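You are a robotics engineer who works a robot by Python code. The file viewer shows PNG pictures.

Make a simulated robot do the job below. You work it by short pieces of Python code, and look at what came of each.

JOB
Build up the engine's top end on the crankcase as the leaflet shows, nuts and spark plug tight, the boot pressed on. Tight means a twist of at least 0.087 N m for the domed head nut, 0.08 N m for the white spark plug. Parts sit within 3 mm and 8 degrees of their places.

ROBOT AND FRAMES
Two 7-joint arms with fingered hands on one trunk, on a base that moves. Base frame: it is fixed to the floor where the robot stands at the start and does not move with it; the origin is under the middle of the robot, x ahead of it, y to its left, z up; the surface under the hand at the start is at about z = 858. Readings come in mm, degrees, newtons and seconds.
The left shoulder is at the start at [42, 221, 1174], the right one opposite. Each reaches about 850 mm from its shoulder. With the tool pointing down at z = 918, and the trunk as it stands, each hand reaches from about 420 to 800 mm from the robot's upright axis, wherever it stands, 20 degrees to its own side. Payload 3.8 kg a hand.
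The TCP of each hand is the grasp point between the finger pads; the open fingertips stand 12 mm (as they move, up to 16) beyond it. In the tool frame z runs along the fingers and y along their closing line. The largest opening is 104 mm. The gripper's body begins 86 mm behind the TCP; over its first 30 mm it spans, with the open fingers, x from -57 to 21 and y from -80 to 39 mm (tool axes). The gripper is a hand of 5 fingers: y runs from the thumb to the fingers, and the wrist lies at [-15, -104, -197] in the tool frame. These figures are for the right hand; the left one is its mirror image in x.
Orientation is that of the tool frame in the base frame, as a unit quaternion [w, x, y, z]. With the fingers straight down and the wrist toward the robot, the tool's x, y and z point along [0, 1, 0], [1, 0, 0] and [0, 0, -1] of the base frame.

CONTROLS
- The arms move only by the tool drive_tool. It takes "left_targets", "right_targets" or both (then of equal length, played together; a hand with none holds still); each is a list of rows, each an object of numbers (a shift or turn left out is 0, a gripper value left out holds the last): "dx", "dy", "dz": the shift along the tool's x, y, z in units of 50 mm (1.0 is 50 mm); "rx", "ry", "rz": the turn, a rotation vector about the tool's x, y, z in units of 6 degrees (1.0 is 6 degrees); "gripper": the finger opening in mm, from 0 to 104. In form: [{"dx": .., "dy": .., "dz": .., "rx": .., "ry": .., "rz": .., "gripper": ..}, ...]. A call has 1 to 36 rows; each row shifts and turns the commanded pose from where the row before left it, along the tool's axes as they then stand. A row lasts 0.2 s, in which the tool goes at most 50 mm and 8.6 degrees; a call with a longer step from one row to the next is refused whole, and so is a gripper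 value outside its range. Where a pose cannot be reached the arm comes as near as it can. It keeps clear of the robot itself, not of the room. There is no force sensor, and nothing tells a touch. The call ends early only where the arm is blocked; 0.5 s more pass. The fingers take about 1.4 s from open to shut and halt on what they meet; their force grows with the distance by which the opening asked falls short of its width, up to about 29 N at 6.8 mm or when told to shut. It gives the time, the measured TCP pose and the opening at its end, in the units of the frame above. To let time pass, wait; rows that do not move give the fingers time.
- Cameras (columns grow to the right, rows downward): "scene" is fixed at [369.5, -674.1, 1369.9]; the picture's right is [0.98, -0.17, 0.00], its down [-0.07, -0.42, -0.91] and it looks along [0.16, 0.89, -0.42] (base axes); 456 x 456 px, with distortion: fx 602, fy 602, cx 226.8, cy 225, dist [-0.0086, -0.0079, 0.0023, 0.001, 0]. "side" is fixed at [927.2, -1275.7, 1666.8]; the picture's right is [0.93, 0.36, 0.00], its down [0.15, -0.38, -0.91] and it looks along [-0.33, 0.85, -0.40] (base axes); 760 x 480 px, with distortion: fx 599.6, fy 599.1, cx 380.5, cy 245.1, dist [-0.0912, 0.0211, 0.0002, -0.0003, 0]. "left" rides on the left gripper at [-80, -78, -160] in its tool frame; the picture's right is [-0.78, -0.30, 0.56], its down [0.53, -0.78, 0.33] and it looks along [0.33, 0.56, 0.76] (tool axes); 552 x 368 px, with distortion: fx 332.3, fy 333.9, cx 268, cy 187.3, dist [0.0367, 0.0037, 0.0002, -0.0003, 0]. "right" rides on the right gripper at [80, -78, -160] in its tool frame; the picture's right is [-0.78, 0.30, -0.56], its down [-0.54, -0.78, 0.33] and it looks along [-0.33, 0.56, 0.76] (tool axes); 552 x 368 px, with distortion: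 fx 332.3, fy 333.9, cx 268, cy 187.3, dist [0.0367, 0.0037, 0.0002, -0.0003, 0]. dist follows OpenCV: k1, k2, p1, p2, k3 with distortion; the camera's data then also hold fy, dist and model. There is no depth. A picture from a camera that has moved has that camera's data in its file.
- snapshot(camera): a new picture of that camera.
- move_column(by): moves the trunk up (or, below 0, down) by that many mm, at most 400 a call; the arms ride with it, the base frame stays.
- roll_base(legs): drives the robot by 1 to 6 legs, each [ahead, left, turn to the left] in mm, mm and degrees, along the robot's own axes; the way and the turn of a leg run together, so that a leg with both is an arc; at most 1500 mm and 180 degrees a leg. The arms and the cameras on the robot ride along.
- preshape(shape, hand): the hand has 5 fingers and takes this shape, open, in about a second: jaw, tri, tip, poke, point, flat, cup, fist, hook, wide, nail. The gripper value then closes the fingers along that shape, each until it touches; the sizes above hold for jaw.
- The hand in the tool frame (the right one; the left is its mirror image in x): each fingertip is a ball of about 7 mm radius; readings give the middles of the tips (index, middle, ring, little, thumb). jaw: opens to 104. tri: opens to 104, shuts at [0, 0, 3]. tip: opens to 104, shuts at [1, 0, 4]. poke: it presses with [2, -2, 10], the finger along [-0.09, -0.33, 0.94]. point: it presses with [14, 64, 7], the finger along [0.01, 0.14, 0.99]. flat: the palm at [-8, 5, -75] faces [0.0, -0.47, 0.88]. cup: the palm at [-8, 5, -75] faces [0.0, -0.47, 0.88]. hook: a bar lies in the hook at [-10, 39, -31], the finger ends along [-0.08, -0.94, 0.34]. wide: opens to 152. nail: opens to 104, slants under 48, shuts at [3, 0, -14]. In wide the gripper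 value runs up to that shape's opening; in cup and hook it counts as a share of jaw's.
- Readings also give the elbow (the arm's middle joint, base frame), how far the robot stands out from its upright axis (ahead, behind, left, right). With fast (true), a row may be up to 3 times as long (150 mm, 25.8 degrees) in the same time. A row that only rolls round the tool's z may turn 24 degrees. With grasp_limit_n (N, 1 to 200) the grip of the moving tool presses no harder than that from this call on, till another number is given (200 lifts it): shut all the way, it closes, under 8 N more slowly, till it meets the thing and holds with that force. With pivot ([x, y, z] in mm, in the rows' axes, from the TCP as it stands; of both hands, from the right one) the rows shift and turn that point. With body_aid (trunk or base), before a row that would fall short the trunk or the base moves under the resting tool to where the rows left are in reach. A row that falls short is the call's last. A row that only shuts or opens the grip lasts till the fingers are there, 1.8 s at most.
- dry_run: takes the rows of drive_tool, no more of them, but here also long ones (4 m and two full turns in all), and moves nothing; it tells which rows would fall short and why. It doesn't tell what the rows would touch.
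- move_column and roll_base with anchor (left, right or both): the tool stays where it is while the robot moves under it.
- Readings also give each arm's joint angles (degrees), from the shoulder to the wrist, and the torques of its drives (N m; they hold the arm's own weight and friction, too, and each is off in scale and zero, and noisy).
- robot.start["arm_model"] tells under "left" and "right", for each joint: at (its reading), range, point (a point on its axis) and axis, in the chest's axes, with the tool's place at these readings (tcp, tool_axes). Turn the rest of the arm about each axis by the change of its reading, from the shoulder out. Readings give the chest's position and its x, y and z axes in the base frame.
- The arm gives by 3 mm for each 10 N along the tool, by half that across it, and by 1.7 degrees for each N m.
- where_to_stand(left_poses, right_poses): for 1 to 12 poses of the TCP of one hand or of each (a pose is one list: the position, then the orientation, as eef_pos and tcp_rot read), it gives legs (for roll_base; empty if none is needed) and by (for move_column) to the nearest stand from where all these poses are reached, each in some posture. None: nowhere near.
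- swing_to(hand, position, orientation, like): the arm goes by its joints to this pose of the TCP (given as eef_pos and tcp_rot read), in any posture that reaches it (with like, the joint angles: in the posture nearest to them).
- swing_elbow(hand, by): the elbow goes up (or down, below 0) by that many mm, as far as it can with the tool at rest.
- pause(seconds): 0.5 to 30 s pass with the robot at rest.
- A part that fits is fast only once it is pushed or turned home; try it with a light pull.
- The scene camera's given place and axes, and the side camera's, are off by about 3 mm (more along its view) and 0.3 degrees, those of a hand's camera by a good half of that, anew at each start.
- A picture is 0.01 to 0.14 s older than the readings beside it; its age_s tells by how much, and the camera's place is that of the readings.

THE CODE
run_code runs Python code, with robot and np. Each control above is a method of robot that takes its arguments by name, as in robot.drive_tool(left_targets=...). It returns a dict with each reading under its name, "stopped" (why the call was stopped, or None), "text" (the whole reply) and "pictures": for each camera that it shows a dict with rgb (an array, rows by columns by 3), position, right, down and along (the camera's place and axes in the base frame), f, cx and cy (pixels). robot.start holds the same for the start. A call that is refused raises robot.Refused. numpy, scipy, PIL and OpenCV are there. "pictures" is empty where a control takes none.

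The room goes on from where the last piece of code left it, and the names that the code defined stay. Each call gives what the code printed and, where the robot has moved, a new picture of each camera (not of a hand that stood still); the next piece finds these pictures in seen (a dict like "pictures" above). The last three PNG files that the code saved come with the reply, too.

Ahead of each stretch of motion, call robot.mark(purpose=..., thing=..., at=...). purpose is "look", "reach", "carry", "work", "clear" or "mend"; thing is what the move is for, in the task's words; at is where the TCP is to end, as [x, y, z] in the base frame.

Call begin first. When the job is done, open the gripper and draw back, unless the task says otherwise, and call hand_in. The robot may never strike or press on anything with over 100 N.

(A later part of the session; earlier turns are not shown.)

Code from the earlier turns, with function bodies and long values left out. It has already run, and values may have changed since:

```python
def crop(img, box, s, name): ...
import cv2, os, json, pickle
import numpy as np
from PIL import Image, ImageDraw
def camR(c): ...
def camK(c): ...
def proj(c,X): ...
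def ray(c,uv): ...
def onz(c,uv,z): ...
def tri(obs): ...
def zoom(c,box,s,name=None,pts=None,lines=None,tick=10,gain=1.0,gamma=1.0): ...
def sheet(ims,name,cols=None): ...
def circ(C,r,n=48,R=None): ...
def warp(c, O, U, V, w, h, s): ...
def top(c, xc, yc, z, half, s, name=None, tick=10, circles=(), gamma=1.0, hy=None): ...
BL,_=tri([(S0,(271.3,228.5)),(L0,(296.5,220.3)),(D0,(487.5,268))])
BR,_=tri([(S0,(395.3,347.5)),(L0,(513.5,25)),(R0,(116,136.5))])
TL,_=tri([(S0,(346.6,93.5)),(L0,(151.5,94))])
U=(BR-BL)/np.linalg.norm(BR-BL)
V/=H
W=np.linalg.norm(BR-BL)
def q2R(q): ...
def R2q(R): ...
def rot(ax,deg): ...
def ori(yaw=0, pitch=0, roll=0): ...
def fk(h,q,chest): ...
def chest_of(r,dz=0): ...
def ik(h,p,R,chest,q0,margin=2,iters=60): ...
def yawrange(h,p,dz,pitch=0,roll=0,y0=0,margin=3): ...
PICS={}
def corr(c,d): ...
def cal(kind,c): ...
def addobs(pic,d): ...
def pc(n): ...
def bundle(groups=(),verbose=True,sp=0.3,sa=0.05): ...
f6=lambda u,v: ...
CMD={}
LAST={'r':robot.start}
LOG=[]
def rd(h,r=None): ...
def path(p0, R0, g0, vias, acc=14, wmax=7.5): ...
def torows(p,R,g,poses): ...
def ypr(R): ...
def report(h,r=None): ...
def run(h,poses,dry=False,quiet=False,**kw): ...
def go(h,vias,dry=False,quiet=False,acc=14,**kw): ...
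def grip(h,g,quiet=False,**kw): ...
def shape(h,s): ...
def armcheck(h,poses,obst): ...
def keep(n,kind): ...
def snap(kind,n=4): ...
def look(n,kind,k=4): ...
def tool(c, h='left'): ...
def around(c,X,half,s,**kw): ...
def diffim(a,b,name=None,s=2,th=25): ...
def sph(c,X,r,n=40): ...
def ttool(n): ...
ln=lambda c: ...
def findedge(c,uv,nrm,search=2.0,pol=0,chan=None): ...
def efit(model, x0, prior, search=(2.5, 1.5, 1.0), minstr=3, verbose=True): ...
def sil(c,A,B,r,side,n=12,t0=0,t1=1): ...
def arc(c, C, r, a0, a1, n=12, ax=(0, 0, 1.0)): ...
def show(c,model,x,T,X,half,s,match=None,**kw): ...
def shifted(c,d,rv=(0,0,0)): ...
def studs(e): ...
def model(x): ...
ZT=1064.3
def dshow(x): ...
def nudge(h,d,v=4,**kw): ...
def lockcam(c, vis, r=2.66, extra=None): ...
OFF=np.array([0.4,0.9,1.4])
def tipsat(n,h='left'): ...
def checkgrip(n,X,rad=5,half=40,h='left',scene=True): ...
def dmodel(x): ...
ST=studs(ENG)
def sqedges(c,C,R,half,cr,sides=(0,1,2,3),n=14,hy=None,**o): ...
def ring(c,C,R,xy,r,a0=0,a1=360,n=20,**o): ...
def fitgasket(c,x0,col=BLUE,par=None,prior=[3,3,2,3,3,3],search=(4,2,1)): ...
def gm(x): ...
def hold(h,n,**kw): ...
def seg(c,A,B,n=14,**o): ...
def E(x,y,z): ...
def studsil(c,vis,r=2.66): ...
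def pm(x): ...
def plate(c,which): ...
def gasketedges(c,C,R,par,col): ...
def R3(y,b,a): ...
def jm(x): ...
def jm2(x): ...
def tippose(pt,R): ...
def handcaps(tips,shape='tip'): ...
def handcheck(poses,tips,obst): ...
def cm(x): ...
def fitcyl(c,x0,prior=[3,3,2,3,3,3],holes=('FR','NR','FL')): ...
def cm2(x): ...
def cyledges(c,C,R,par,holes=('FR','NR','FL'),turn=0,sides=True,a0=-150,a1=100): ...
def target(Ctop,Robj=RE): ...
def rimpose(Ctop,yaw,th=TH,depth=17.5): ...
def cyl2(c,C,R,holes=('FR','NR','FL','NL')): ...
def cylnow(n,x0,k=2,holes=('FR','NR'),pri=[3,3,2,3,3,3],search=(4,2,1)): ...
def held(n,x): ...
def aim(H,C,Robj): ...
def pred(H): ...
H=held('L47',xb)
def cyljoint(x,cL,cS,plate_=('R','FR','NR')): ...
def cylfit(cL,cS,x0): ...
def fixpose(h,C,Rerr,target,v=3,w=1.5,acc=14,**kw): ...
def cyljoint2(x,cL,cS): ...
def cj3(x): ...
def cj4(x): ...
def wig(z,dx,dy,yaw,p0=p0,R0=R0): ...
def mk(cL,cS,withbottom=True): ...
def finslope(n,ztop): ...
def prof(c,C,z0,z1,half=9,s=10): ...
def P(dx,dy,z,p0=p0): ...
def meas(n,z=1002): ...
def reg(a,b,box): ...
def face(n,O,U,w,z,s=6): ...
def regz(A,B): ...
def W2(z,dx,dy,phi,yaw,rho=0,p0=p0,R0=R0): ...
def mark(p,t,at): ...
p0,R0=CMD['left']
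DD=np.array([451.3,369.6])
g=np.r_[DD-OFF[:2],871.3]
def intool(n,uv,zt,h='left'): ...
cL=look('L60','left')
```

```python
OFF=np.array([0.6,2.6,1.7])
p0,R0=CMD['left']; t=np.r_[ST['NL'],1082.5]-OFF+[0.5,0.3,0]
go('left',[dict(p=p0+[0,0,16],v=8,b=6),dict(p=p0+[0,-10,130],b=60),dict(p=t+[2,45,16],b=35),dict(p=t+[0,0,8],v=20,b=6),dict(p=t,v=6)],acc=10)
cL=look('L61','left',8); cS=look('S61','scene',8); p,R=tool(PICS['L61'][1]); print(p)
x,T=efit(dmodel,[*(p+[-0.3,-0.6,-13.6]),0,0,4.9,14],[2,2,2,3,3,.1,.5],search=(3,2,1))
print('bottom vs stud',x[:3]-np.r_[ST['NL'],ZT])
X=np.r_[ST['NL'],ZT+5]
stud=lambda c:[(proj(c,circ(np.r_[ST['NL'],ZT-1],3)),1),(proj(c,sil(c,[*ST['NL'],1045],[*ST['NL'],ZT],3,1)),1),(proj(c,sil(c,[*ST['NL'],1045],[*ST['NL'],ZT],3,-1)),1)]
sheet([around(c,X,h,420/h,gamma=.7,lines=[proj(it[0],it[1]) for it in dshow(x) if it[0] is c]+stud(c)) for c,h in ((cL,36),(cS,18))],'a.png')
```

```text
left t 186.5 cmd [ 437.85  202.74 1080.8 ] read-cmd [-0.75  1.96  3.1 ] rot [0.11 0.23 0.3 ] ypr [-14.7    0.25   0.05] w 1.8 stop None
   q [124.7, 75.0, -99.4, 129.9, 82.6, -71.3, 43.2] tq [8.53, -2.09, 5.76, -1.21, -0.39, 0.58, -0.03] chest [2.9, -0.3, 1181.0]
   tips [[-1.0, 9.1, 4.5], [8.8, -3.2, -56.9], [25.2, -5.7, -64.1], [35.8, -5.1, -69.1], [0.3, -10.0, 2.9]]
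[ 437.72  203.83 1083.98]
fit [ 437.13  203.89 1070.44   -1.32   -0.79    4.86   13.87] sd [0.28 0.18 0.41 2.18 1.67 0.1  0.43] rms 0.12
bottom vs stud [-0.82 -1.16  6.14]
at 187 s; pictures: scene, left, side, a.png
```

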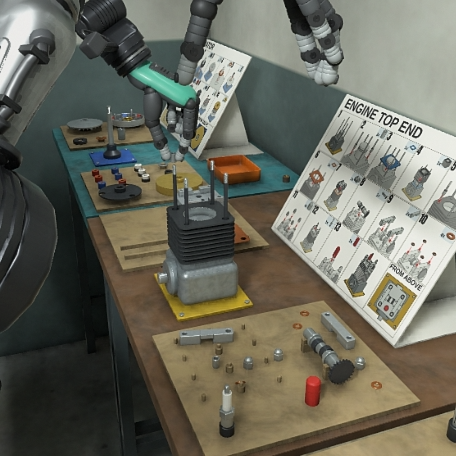

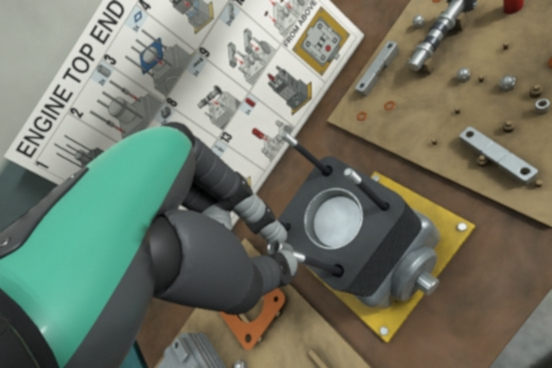

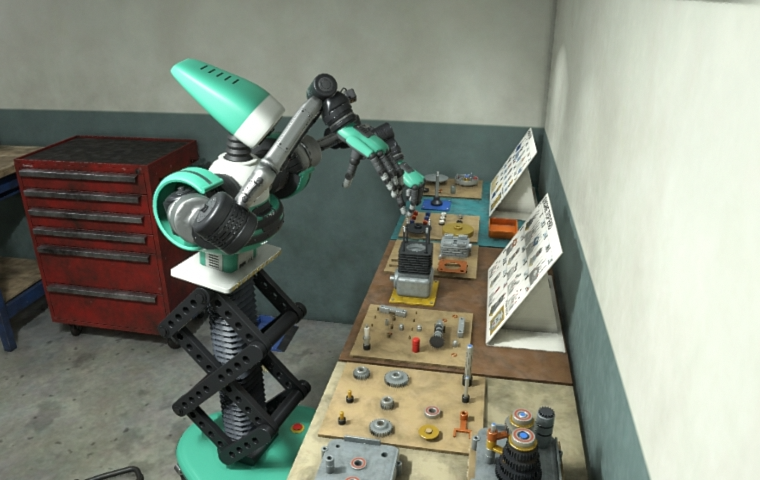

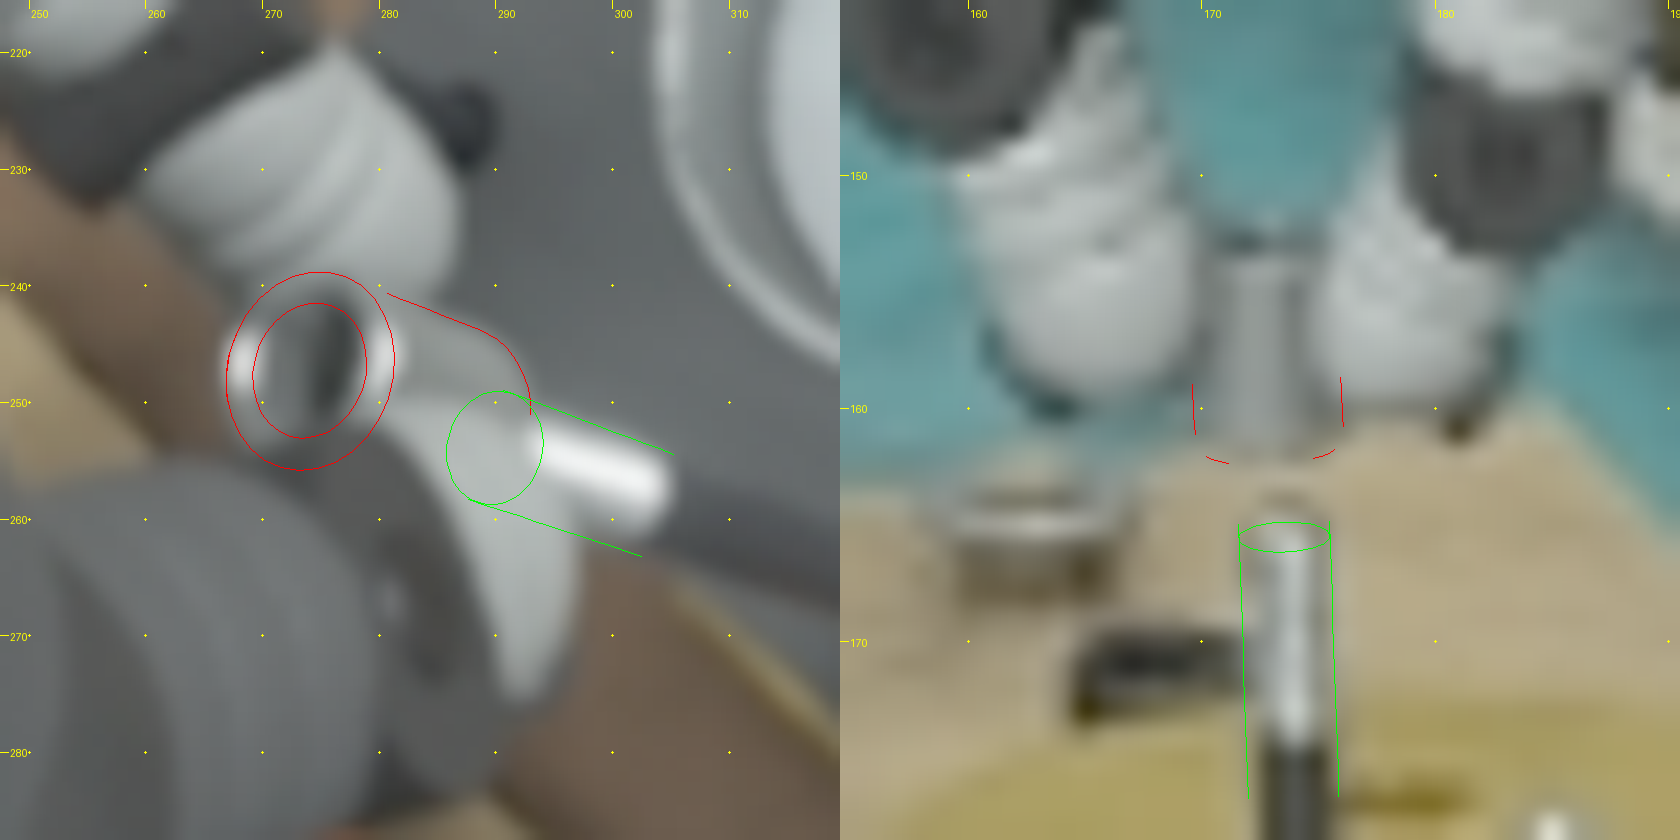

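```python
cL=lockcam(pc('L61'),dict(NL=(1005,1040),NR=(1005,1045),FR=(1005,1045)),r=2.8)
x,T=efit(dmodel,x,[2,2,2,3,3,.1,.5],search=(2,1))
print('bottom vs stud',x[:3]-np.r_[ST['NL'],ZT])
sheet([around(c,X,h,420/h,gamma=.7,lines=[proj(it[0],it[1]) for it in dshow(x) if it[0] is c]+stud(c)) for c,h in ((cL,36),(cS,18))],'a.png')
```

```text
fit [-0.15 -0.12  0.    0.    0.    0.02] sd [0.2  0.18 0.8  0.04 0.04 0.04] rms 0.24
fit [ 436.98  203.82 1070.54   -1.64   -1.29    4.85   13.86] sd [0.28 0.17 0.41 2.08 1.66 0.09 0.41] rms 0.06
bottom vs stud [-0.97 -1.22  6.24]
at 187 s; pictures: a.png
```

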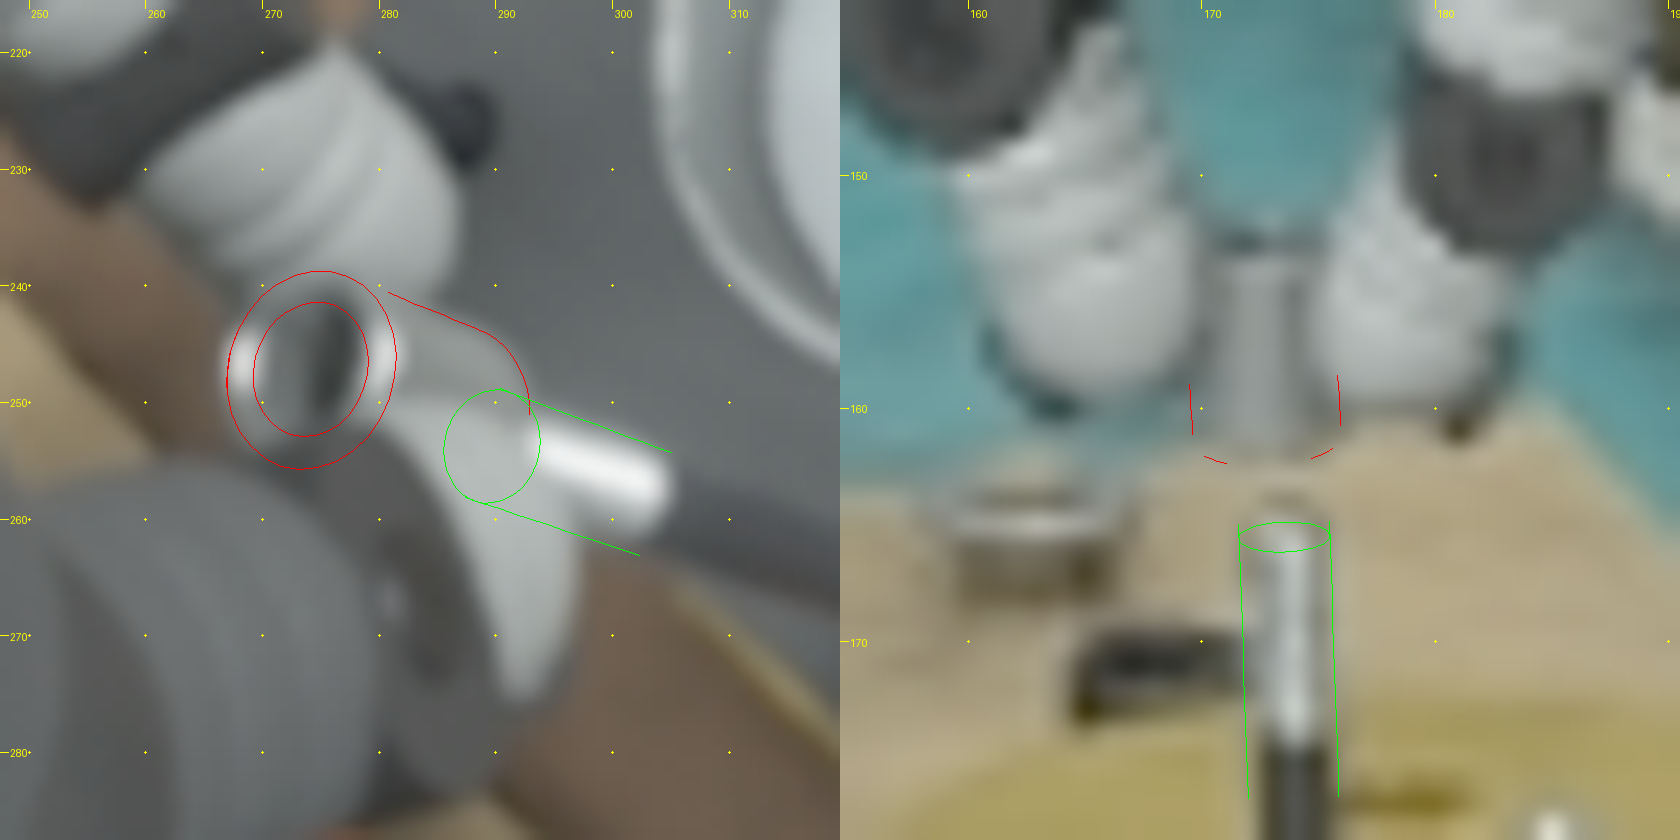

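```python
p0,R0=CMD['left']
go('left',[dict(p=p0+[1.2,1.2,-3.5],v=3,b=1),dict(p=p0+[1.2,1.2,-13],v=2.5)])
cL=look('L62','left',6); cS=look('S62','scene',6); p,R=tool(PICS['L62'][1]); print(p)
cL=lockcam(cL,dict(NL=(1005,1040),NR=(1005,1045),FR=(1005,1045)),r=2.8)
x,T=efit(dmodel,x+[1.2,1.2,-13,0,0,0,0],[2,2,2,3,3,.1,.5],search=(3,2,1))
print('bottom vs stud',x[:3]-np.r_[ST['NL'],ZT])
sheet([around(c,X-[0,0,7],h,420/h,gamma=.7,lines=[proj(it[0],it[1]) for it in dshow(x) if it[0] is c]+stud(c)) for c,h in ((cL,36),(cS,18))],'a.png')
```

```text
left t 188.0 cmd [ 439.05  203.94 1067.8 ] read-cmd [0.55 2.26 0.9 ] rot [0.11 0.23 0.21] ypr [-14.79   0.25   0.05] w 1.8 stop None
   q [122.9, 75.4, -100.3, 130.2, 80.6, -69.7, 43.4] tq [8.7, -1.97, 5.61, -1.25, -0.65, 0.72, 0.0] chest [2.5, -0.4, 1181.0]
   tips [[-0.9, 7.8, 4.1], [8.8, -3.2, -56.9], [25.2, -5.7, -64.1], [35.8, -5.1, -69.1], [-0.3, -11.6, 1.9]]
[ 439.66  204.52 1069.67]
fit [-0.02  0.3   0.    0.01  0.    0.02] sd [0.19 0.18 0.8  0.04 0.04 0.04] rms 0.28
fit [ 438.28  205.14 1056.15   -1.89   -1.16    4.82   13.78] sd [0.27 0.18 0.42 2.08 1.57 0.1  0.42] rms 0.16
bottom vs stud [ 0.33  0.09 -8.15]
at 188 s; pictures: scene, left, side, a.png
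```

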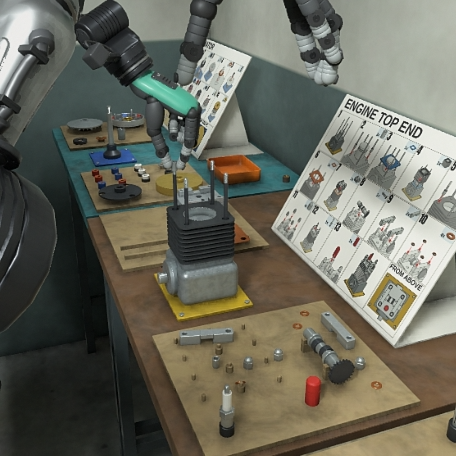

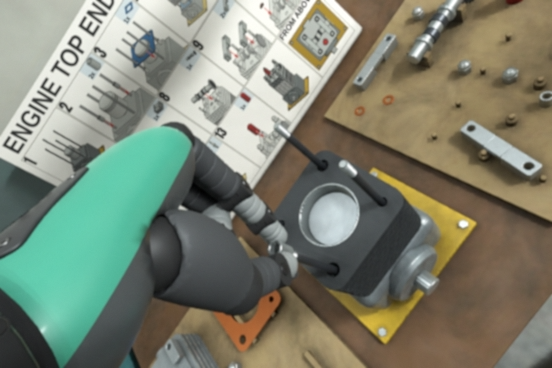

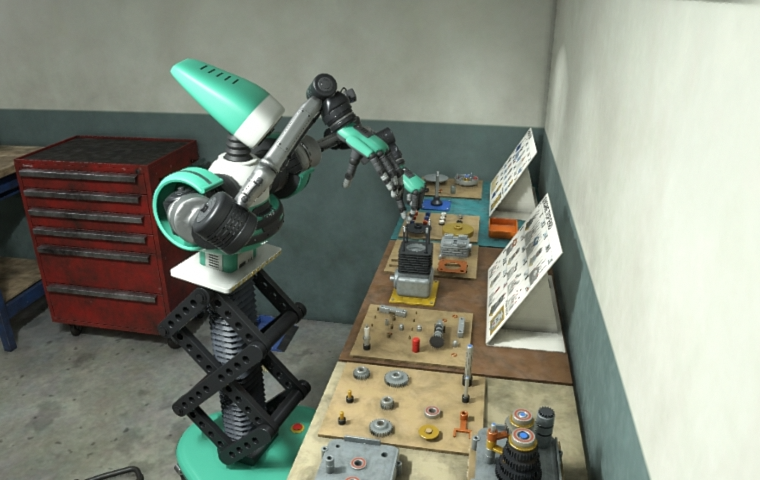

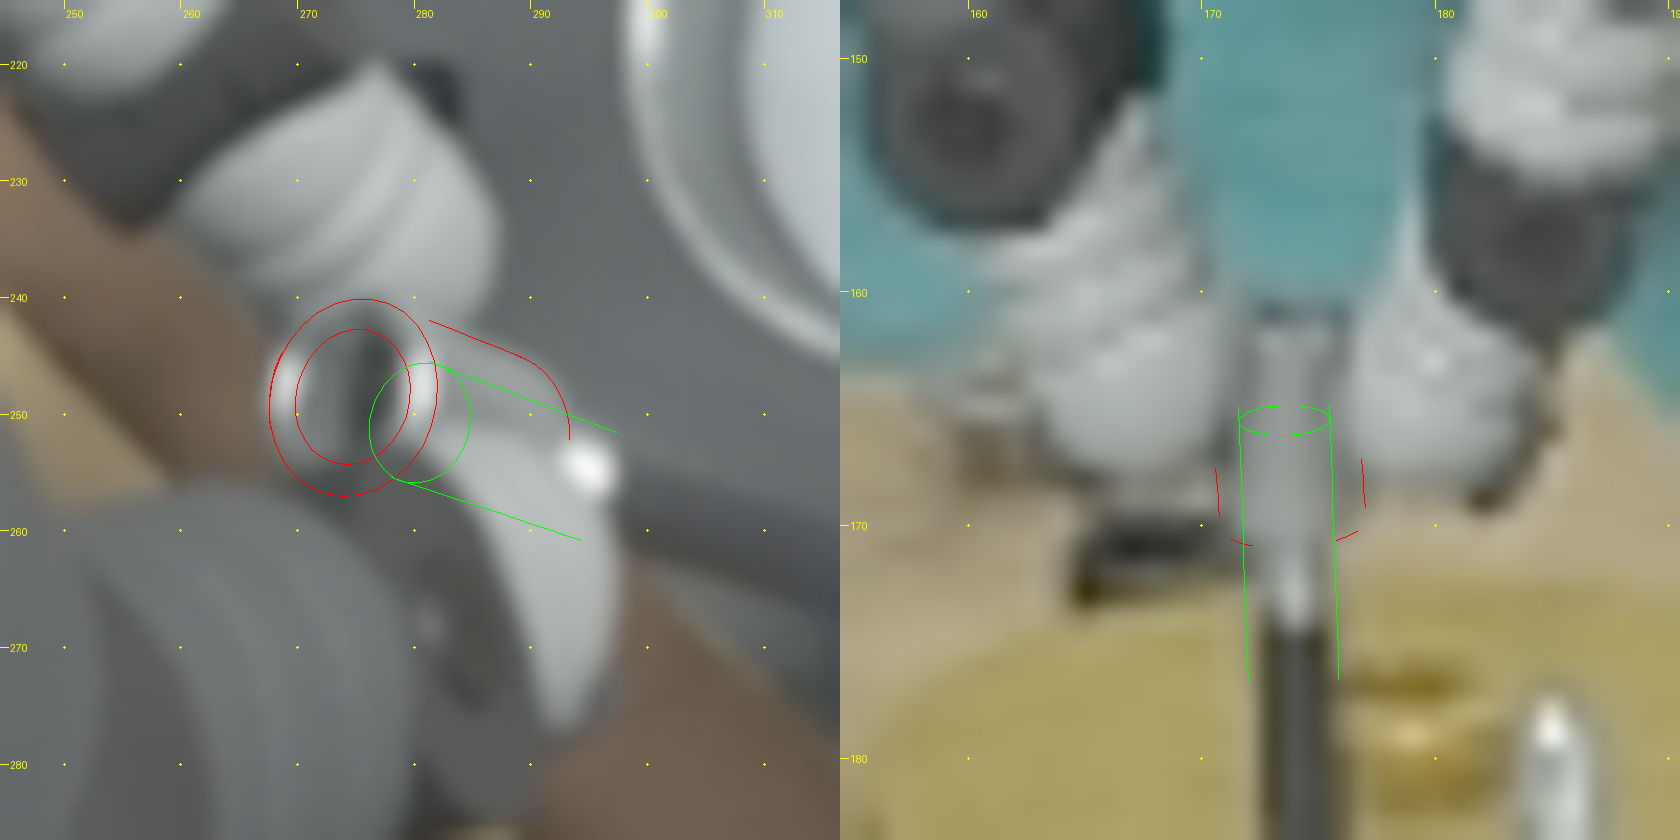

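```python
nudge('left',[-0.2,0,-24],v=8,quiet=True)
mark('clear','dowel',CMD['left'][0])
grip('left',24)
cL=look('L63','left',6); cS=look('S63','scene',8)
X=np.r_[ST['NL'],995]
sheet([around(c,X,h,420/h,gamma=.6,lines=[proj(c,circ([*ST['NL'],z],4.9)) for z in (991,1005)]) for c,h in ((cL,30),(cS,18))],'a.png')
```

```text
left t 190.9 cmd [ 438.85  203.94 1043.8 ] read-cmd [ 0.95  1.16 -1.1 ] rot [0.18 0.14 0.21] ypr [-14.79   0.18   0.14] w 21.5 stop None
   q [119.9, 76.5, -101.8, 131.9, 76.4, -67.2, 44.7] tq [8.87, -1.44, 5.69, -0.58, -0.39, 0.47, -0.02] chest [2.9, -0.5, 1181.0]
   tips [[-0.2, 19.4, 5.1], [8.8, -2.8, -46.7], [26.2, -7.6, -55.7], [37.1, -8.5, -61.9], [0.4, -20.1, 3.1]]
at 191 s; pictures: scene, left, side, a.png
```

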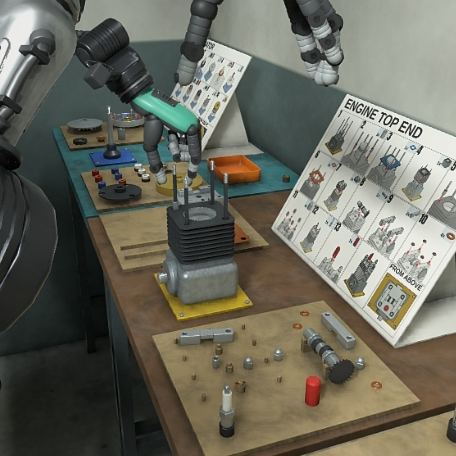

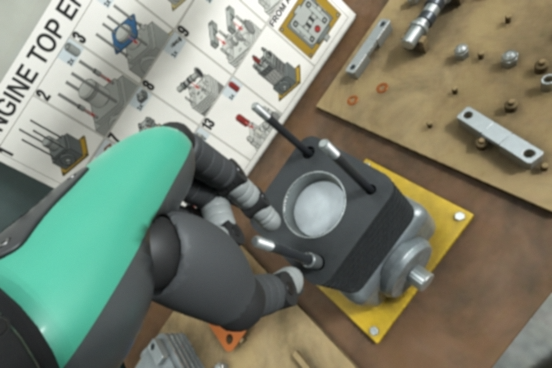

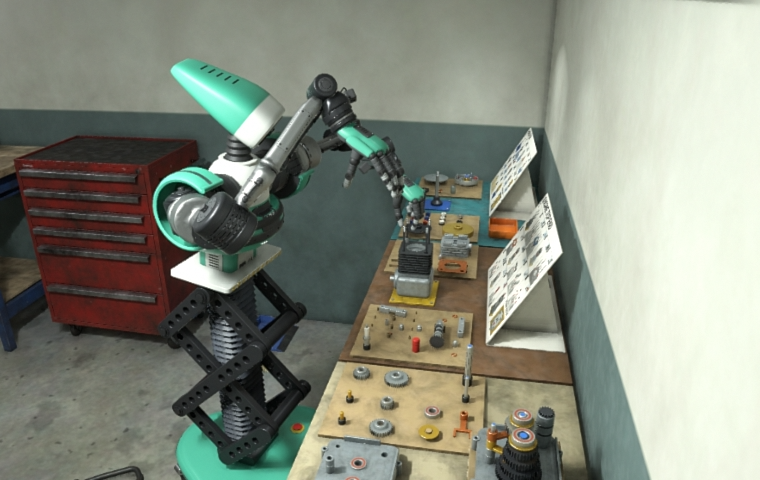

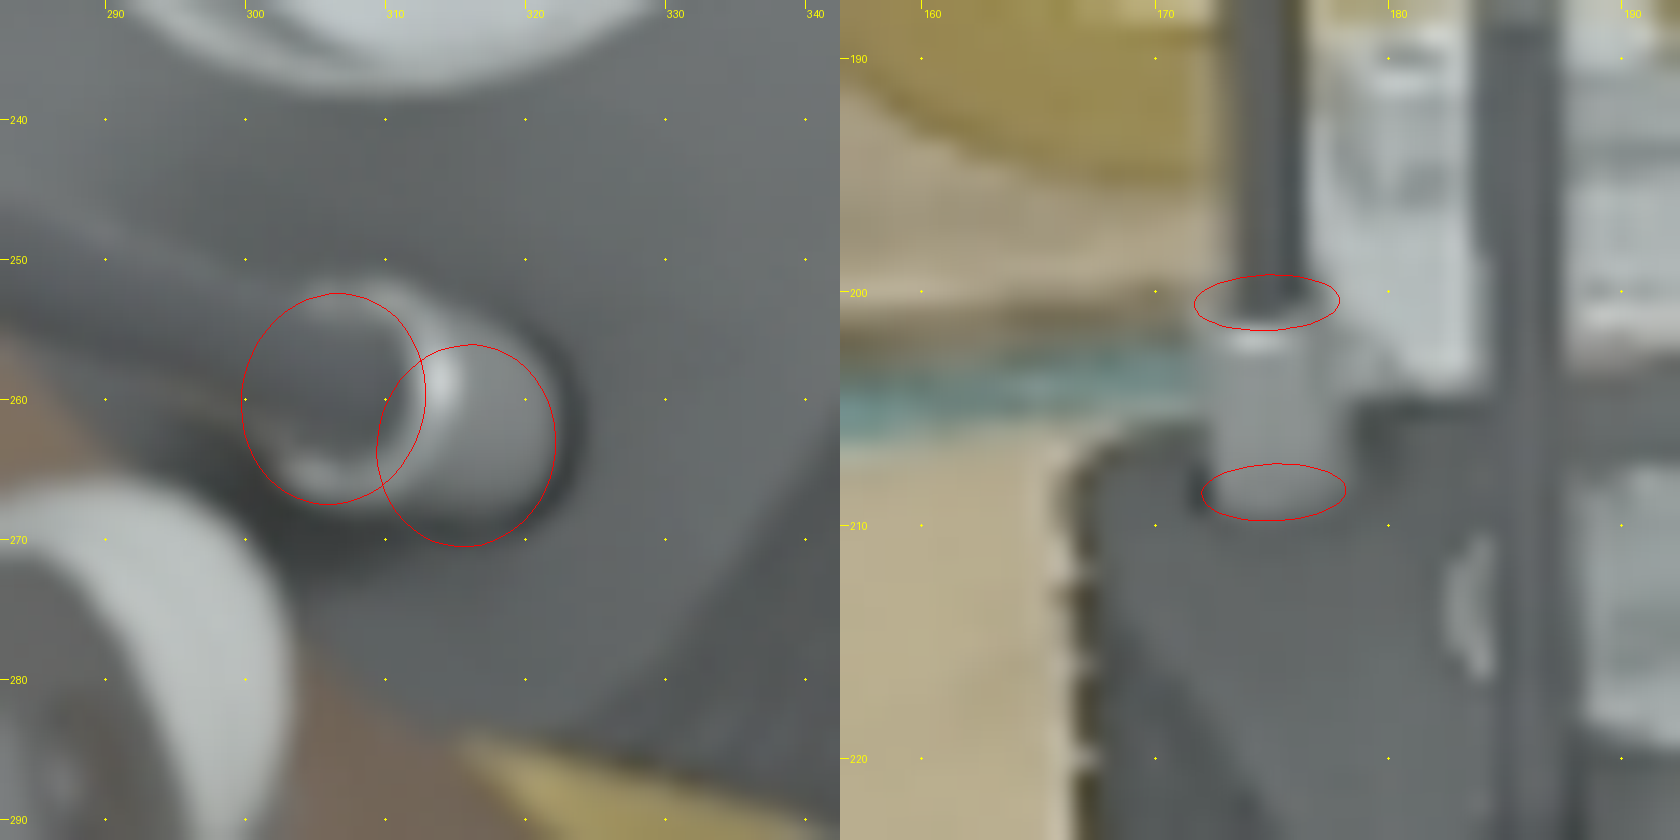

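```python
def wp(n,C,z0,z1):
    a=prof(pc(n),C,z0,z1,12,12); a=(255*(a/255.)**.7).astype(np.uint8); im=Image.fromarray(a); d=ImageDraw.Draw(im)
    for z in range(int(z0//5+1)*5,int(z1),5): d.line([(0,(z1-z)*12),(15,(z1-z)*12)],fill=(255,0,0)); d.text((17,(z1-z)*12-5),str(z),fill=(255,0,0))
    d.text((100,5),n,fill=(255,0,0)); return im
sheet([wp('S7',ST['FR'],1050,1095),wp('S11',ST['NL'],1050,1095),wp('S61',ST['NL'],1050,1095),wp('S17',ST['FR'],915,960),wp('S17',ST['NL'],915,960),wp('S63',ST['NL'],977,1022),wp('S61',ST['NL'],977,1022)],'a.png')
zoom(pc('L63'),(0,0,360,200),5.5,'b.png',tick=0)
```

```text
at 191 s; pictures: b.png
```

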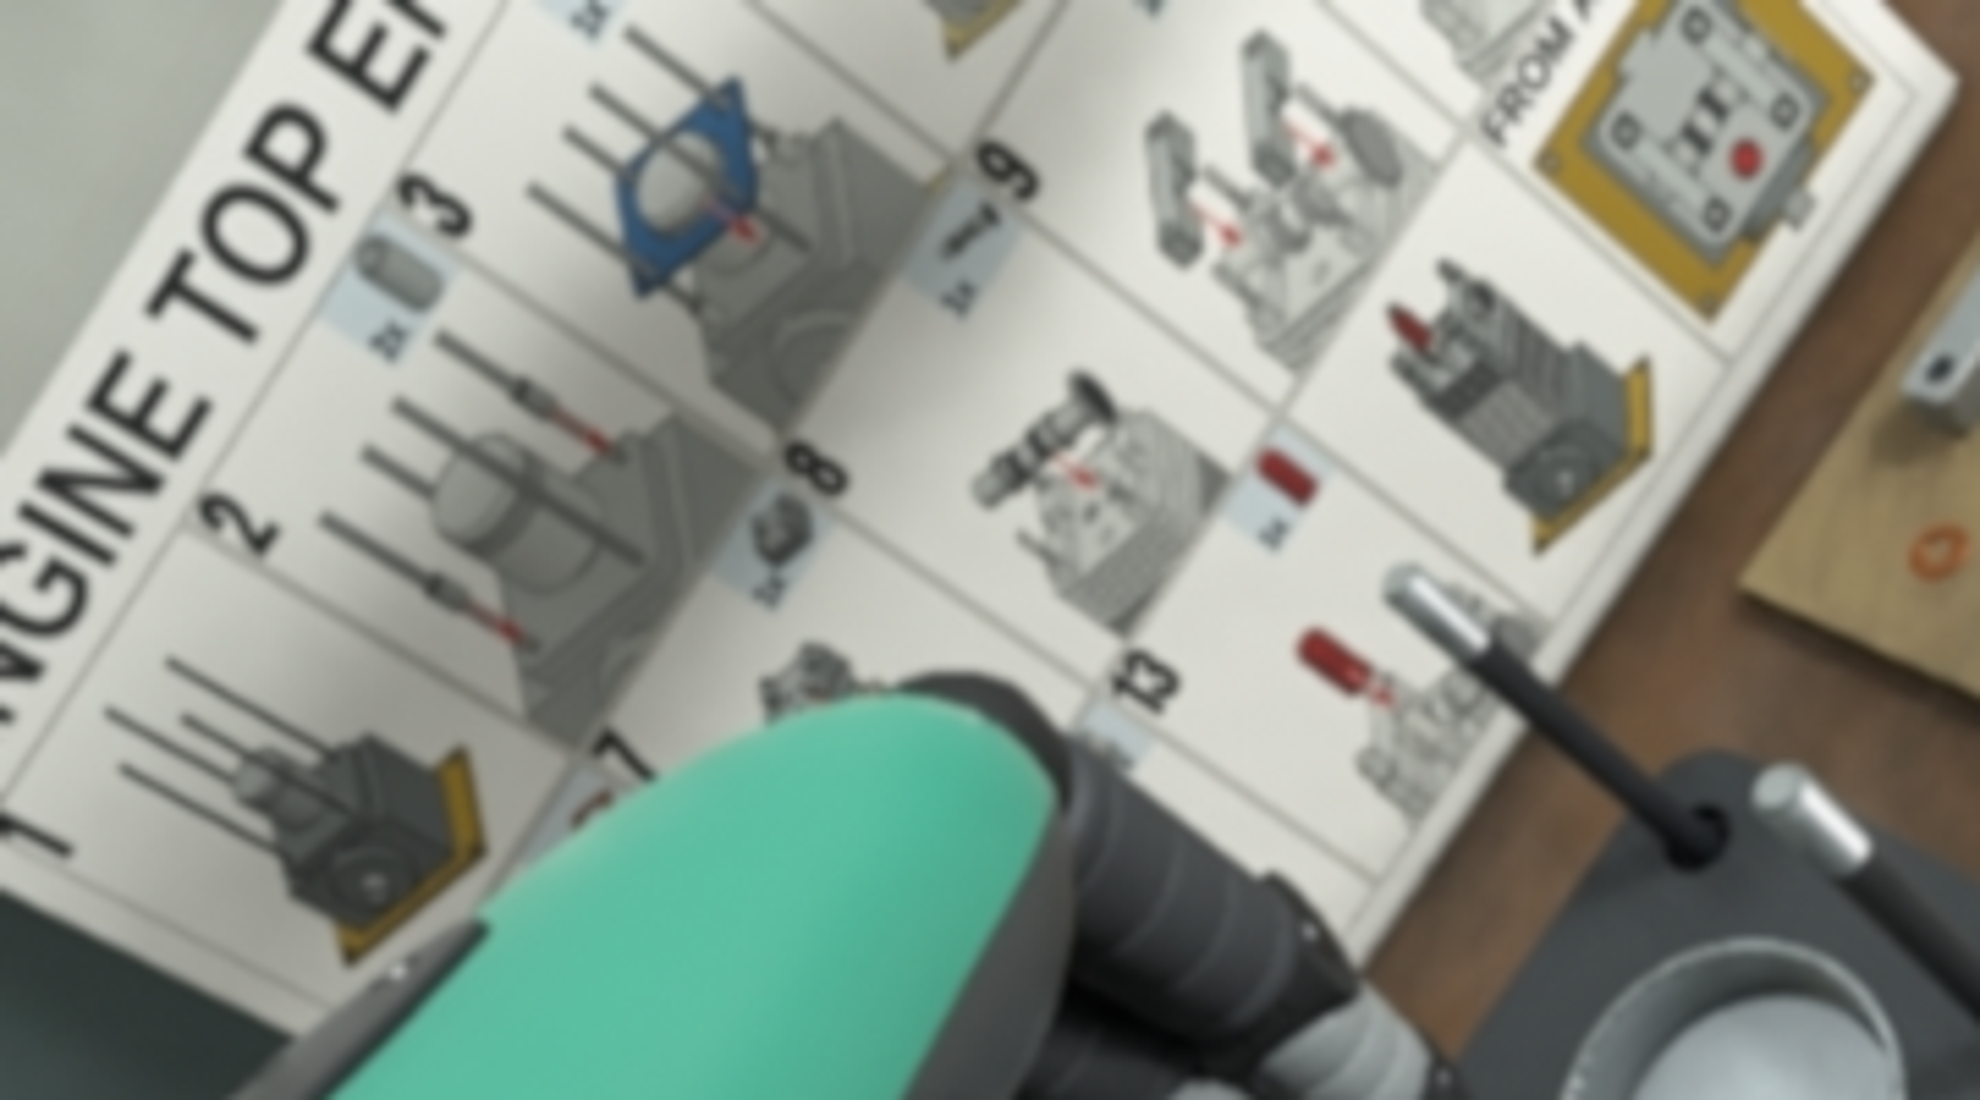

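View /workdir/runs/start0/a.png

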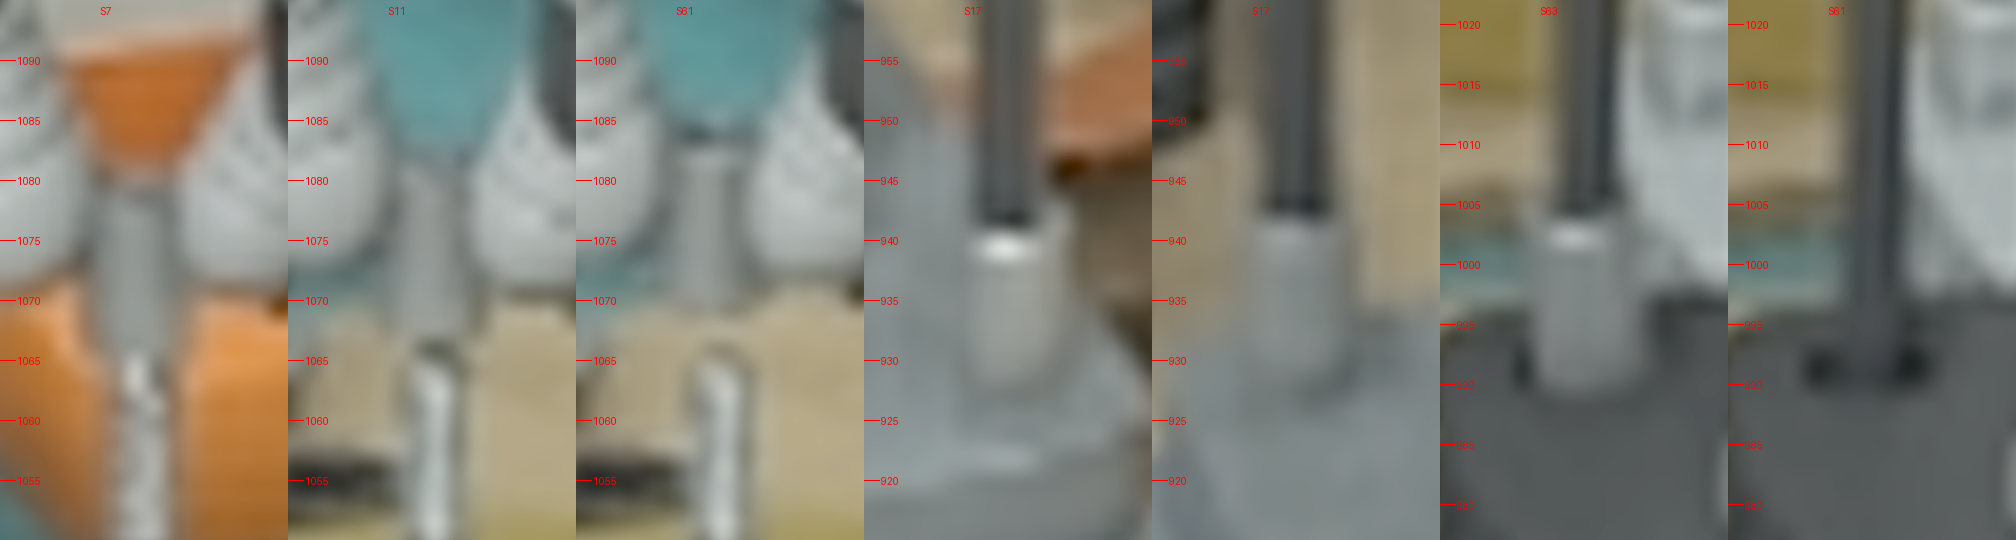

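```python
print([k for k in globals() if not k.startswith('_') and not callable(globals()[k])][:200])
sheet([zoom(pc(n),(0,0,552,368),.7,tick=0) for n in ['L0','L1','L2','L3','L4','L6','L9','L11','L17','L25','L48','L53','L58','R0','R3','L59']],'c.png',4)
```

```text
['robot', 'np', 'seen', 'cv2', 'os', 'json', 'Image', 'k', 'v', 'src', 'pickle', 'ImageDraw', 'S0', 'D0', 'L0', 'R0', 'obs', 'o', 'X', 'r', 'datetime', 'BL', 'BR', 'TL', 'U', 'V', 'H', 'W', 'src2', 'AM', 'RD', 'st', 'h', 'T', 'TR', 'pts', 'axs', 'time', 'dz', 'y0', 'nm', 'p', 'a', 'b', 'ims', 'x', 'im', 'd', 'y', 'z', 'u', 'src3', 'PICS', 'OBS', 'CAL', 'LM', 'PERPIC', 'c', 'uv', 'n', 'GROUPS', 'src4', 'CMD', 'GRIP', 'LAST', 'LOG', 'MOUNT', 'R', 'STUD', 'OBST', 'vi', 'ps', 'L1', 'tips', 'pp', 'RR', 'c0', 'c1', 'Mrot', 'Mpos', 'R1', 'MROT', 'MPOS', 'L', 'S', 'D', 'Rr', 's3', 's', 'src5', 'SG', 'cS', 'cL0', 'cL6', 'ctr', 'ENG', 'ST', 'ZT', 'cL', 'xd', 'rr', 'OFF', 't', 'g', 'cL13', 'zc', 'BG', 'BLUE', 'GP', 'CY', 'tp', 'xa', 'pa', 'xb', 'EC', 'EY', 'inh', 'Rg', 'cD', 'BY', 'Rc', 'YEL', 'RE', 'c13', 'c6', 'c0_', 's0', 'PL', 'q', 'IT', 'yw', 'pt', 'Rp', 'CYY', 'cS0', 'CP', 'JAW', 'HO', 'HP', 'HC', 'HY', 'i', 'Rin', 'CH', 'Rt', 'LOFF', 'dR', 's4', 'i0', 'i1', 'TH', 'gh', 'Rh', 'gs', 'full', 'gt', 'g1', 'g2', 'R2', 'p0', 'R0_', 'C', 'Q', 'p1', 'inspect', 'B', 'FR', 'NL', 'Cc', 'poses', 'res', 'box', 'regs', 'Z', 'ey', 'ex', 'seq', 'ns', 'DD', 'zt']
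at 191 s; pictures: c.png
```

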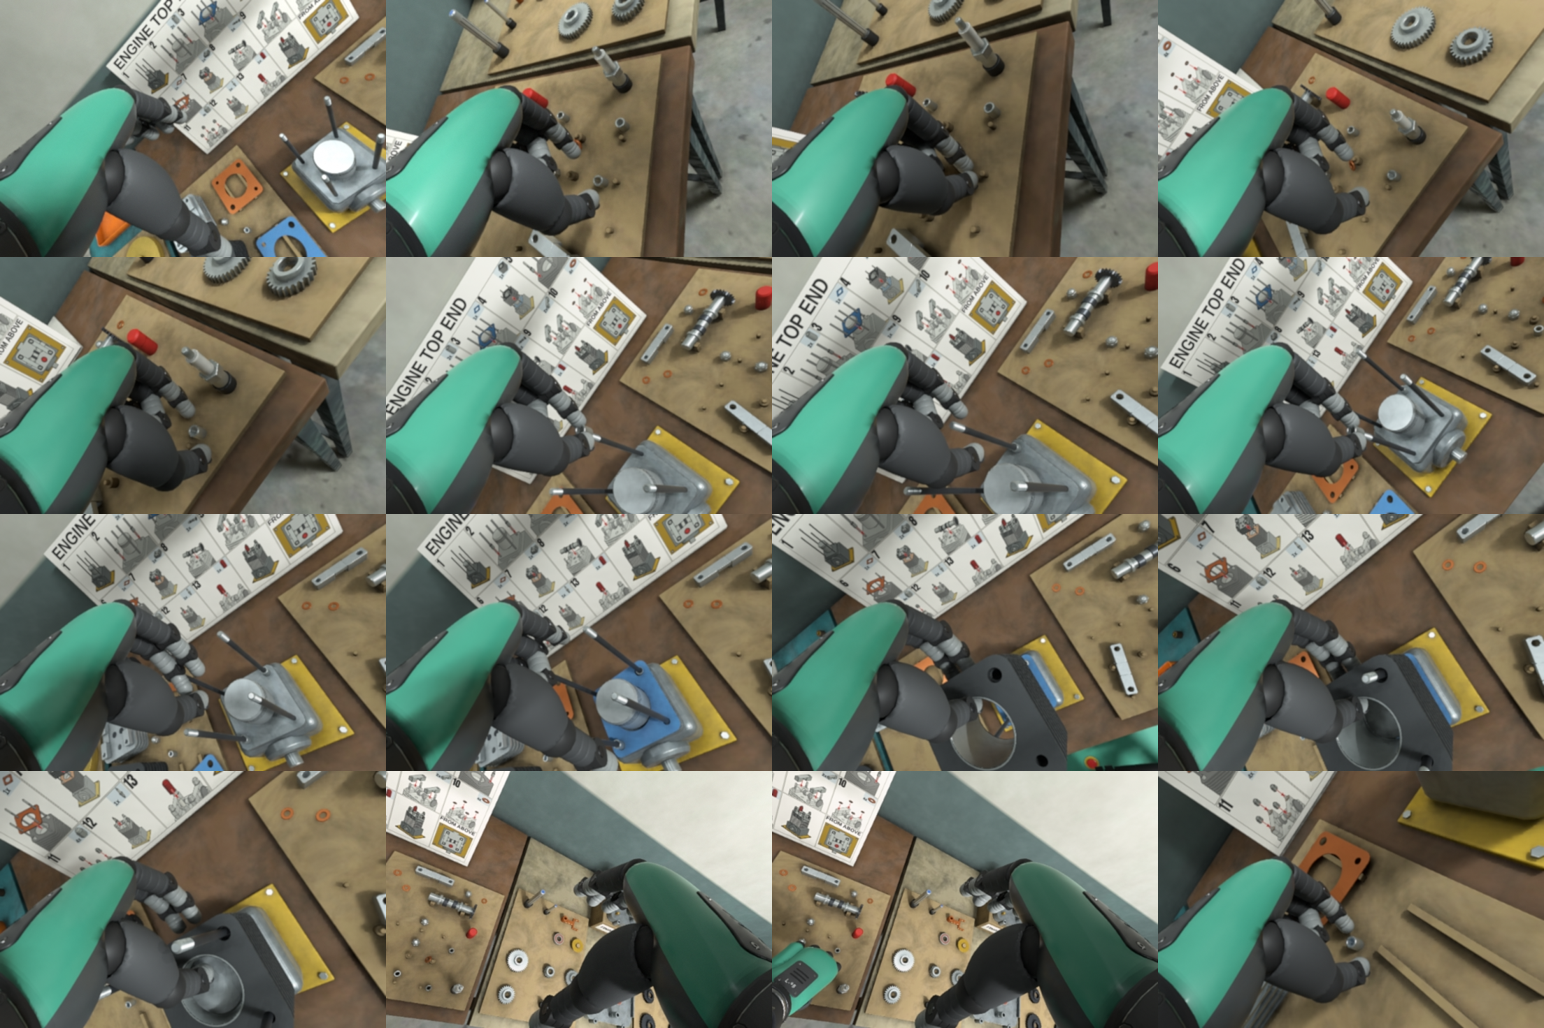

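```python
print(BL,BR,TL,U,V,W,H)
Uv=(BR-BL)/np.linalg.norm(BR-BL); Vv=(BL-TL); Vv-=Uv*(Vv@Uv); Hl=np.linalg.norm(Vv); Vv/=Hl; Wl=np.linalg.norm(BR-BL); print(Wl,Hl)
def leaf(n,u0,v0,w,h,s=8):
    a=warp(pc(n),TL+Uv*u0+Vv*v0,Uv,Vv,w,h,s); im=Image.fromarray(a); ImageDraw.Draw(im).text((5,5),n,fill=(255,0,0)); return im
leaf('L6',0,0,Wl,Hl,3).save('a.png')
sheet([leaf(n,0,Hl*.38,Wl*.42,Hl*.34,6) for n in ('L53','L55','L58','L52')],'b.png',2)
```

```text
[643.63 388.4  854.31] [727.3  -23.07 849.66] [ 796.48  421.41 1111.53] [ 0.2  -0.98 -0.01] [-0.51 -0.09 -0.85] 419.92021951546417 {'inh': array([  1.93, -39.15,  -1.13]), 'Rin': array([[-0.05,  1.  , -0.02],
       [ 0.93,  0.04, -0.36],
       [-0.35, -0.04, -0.93]]), 'off': array([ 1.47,  2.77, -0.59]), 'dR': array([[ 1.,  0.,  0.],
       [-0.,  1., -0.],
       [-0.,  0.,  1.]])}
419.92021951546417 300.9950709722613
at 191 s; pictures: a.png
```

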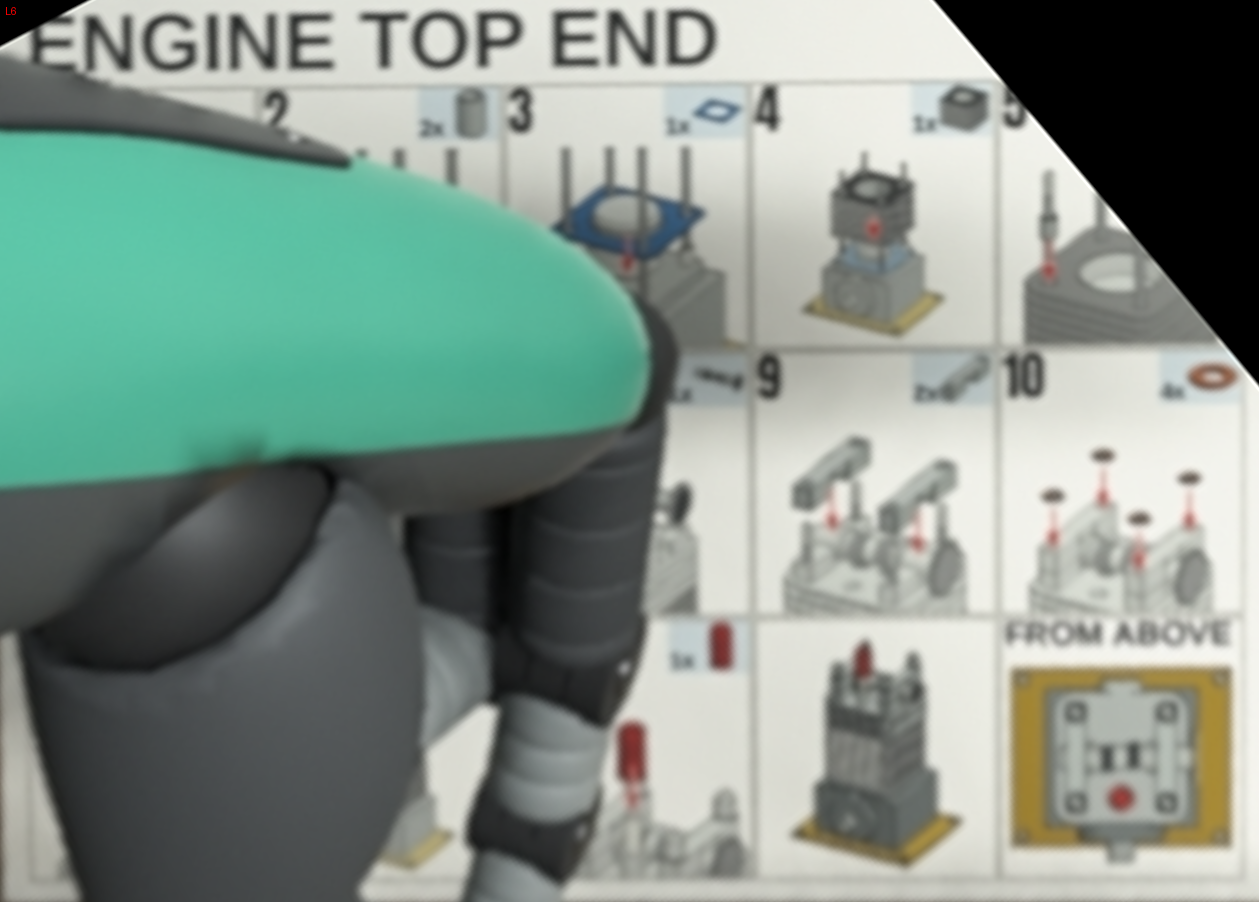

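```python
def leafm(ns,u0,v0,w,h,s=9):
    A=[warp(pc(n),TL+Uv*u0+Vv*v0,Uv,Vv,w,h,s).astype(np.float32) for n in ns]; ref=A[0].mean(2); out=[A[0]]
    for a in A[1:]:
        M=np.eye(2,3,dtype=np.float32)
        try:
            _,M=cv2.findTransformECC(ref,a.mean(2),M,cv2.MOTION_AFFINE,(3,100,1e-5),None,9); out.append(cv2.warpAffine(a,M,(a.shape[1],a.shape[0]),flags=cv2.INTER_CUBIC+cv2.WARP_INVERSE_MAP))
        except Exception as e: pass
    m=np.mean(out,0); m=m+1.2*(m-cv2.GaussianBlur(m,(0,0),s*1.0)); m=np.clip(m,0,255)
    return Image.fromarray((255*(m/255)**.8).astype(np.uint8))
sheet([leafm(['L55','L54','L56','L57','L58','L53'],5,125,85,85),leafm(['L63','L62','L61','L13','L12'],165,35,85,85),leafm(['L53','L52','L51','L50'],88,125,85,85)],'a.png')
```

```text
at 191 s; pictures: none, as the robot has not moved
```

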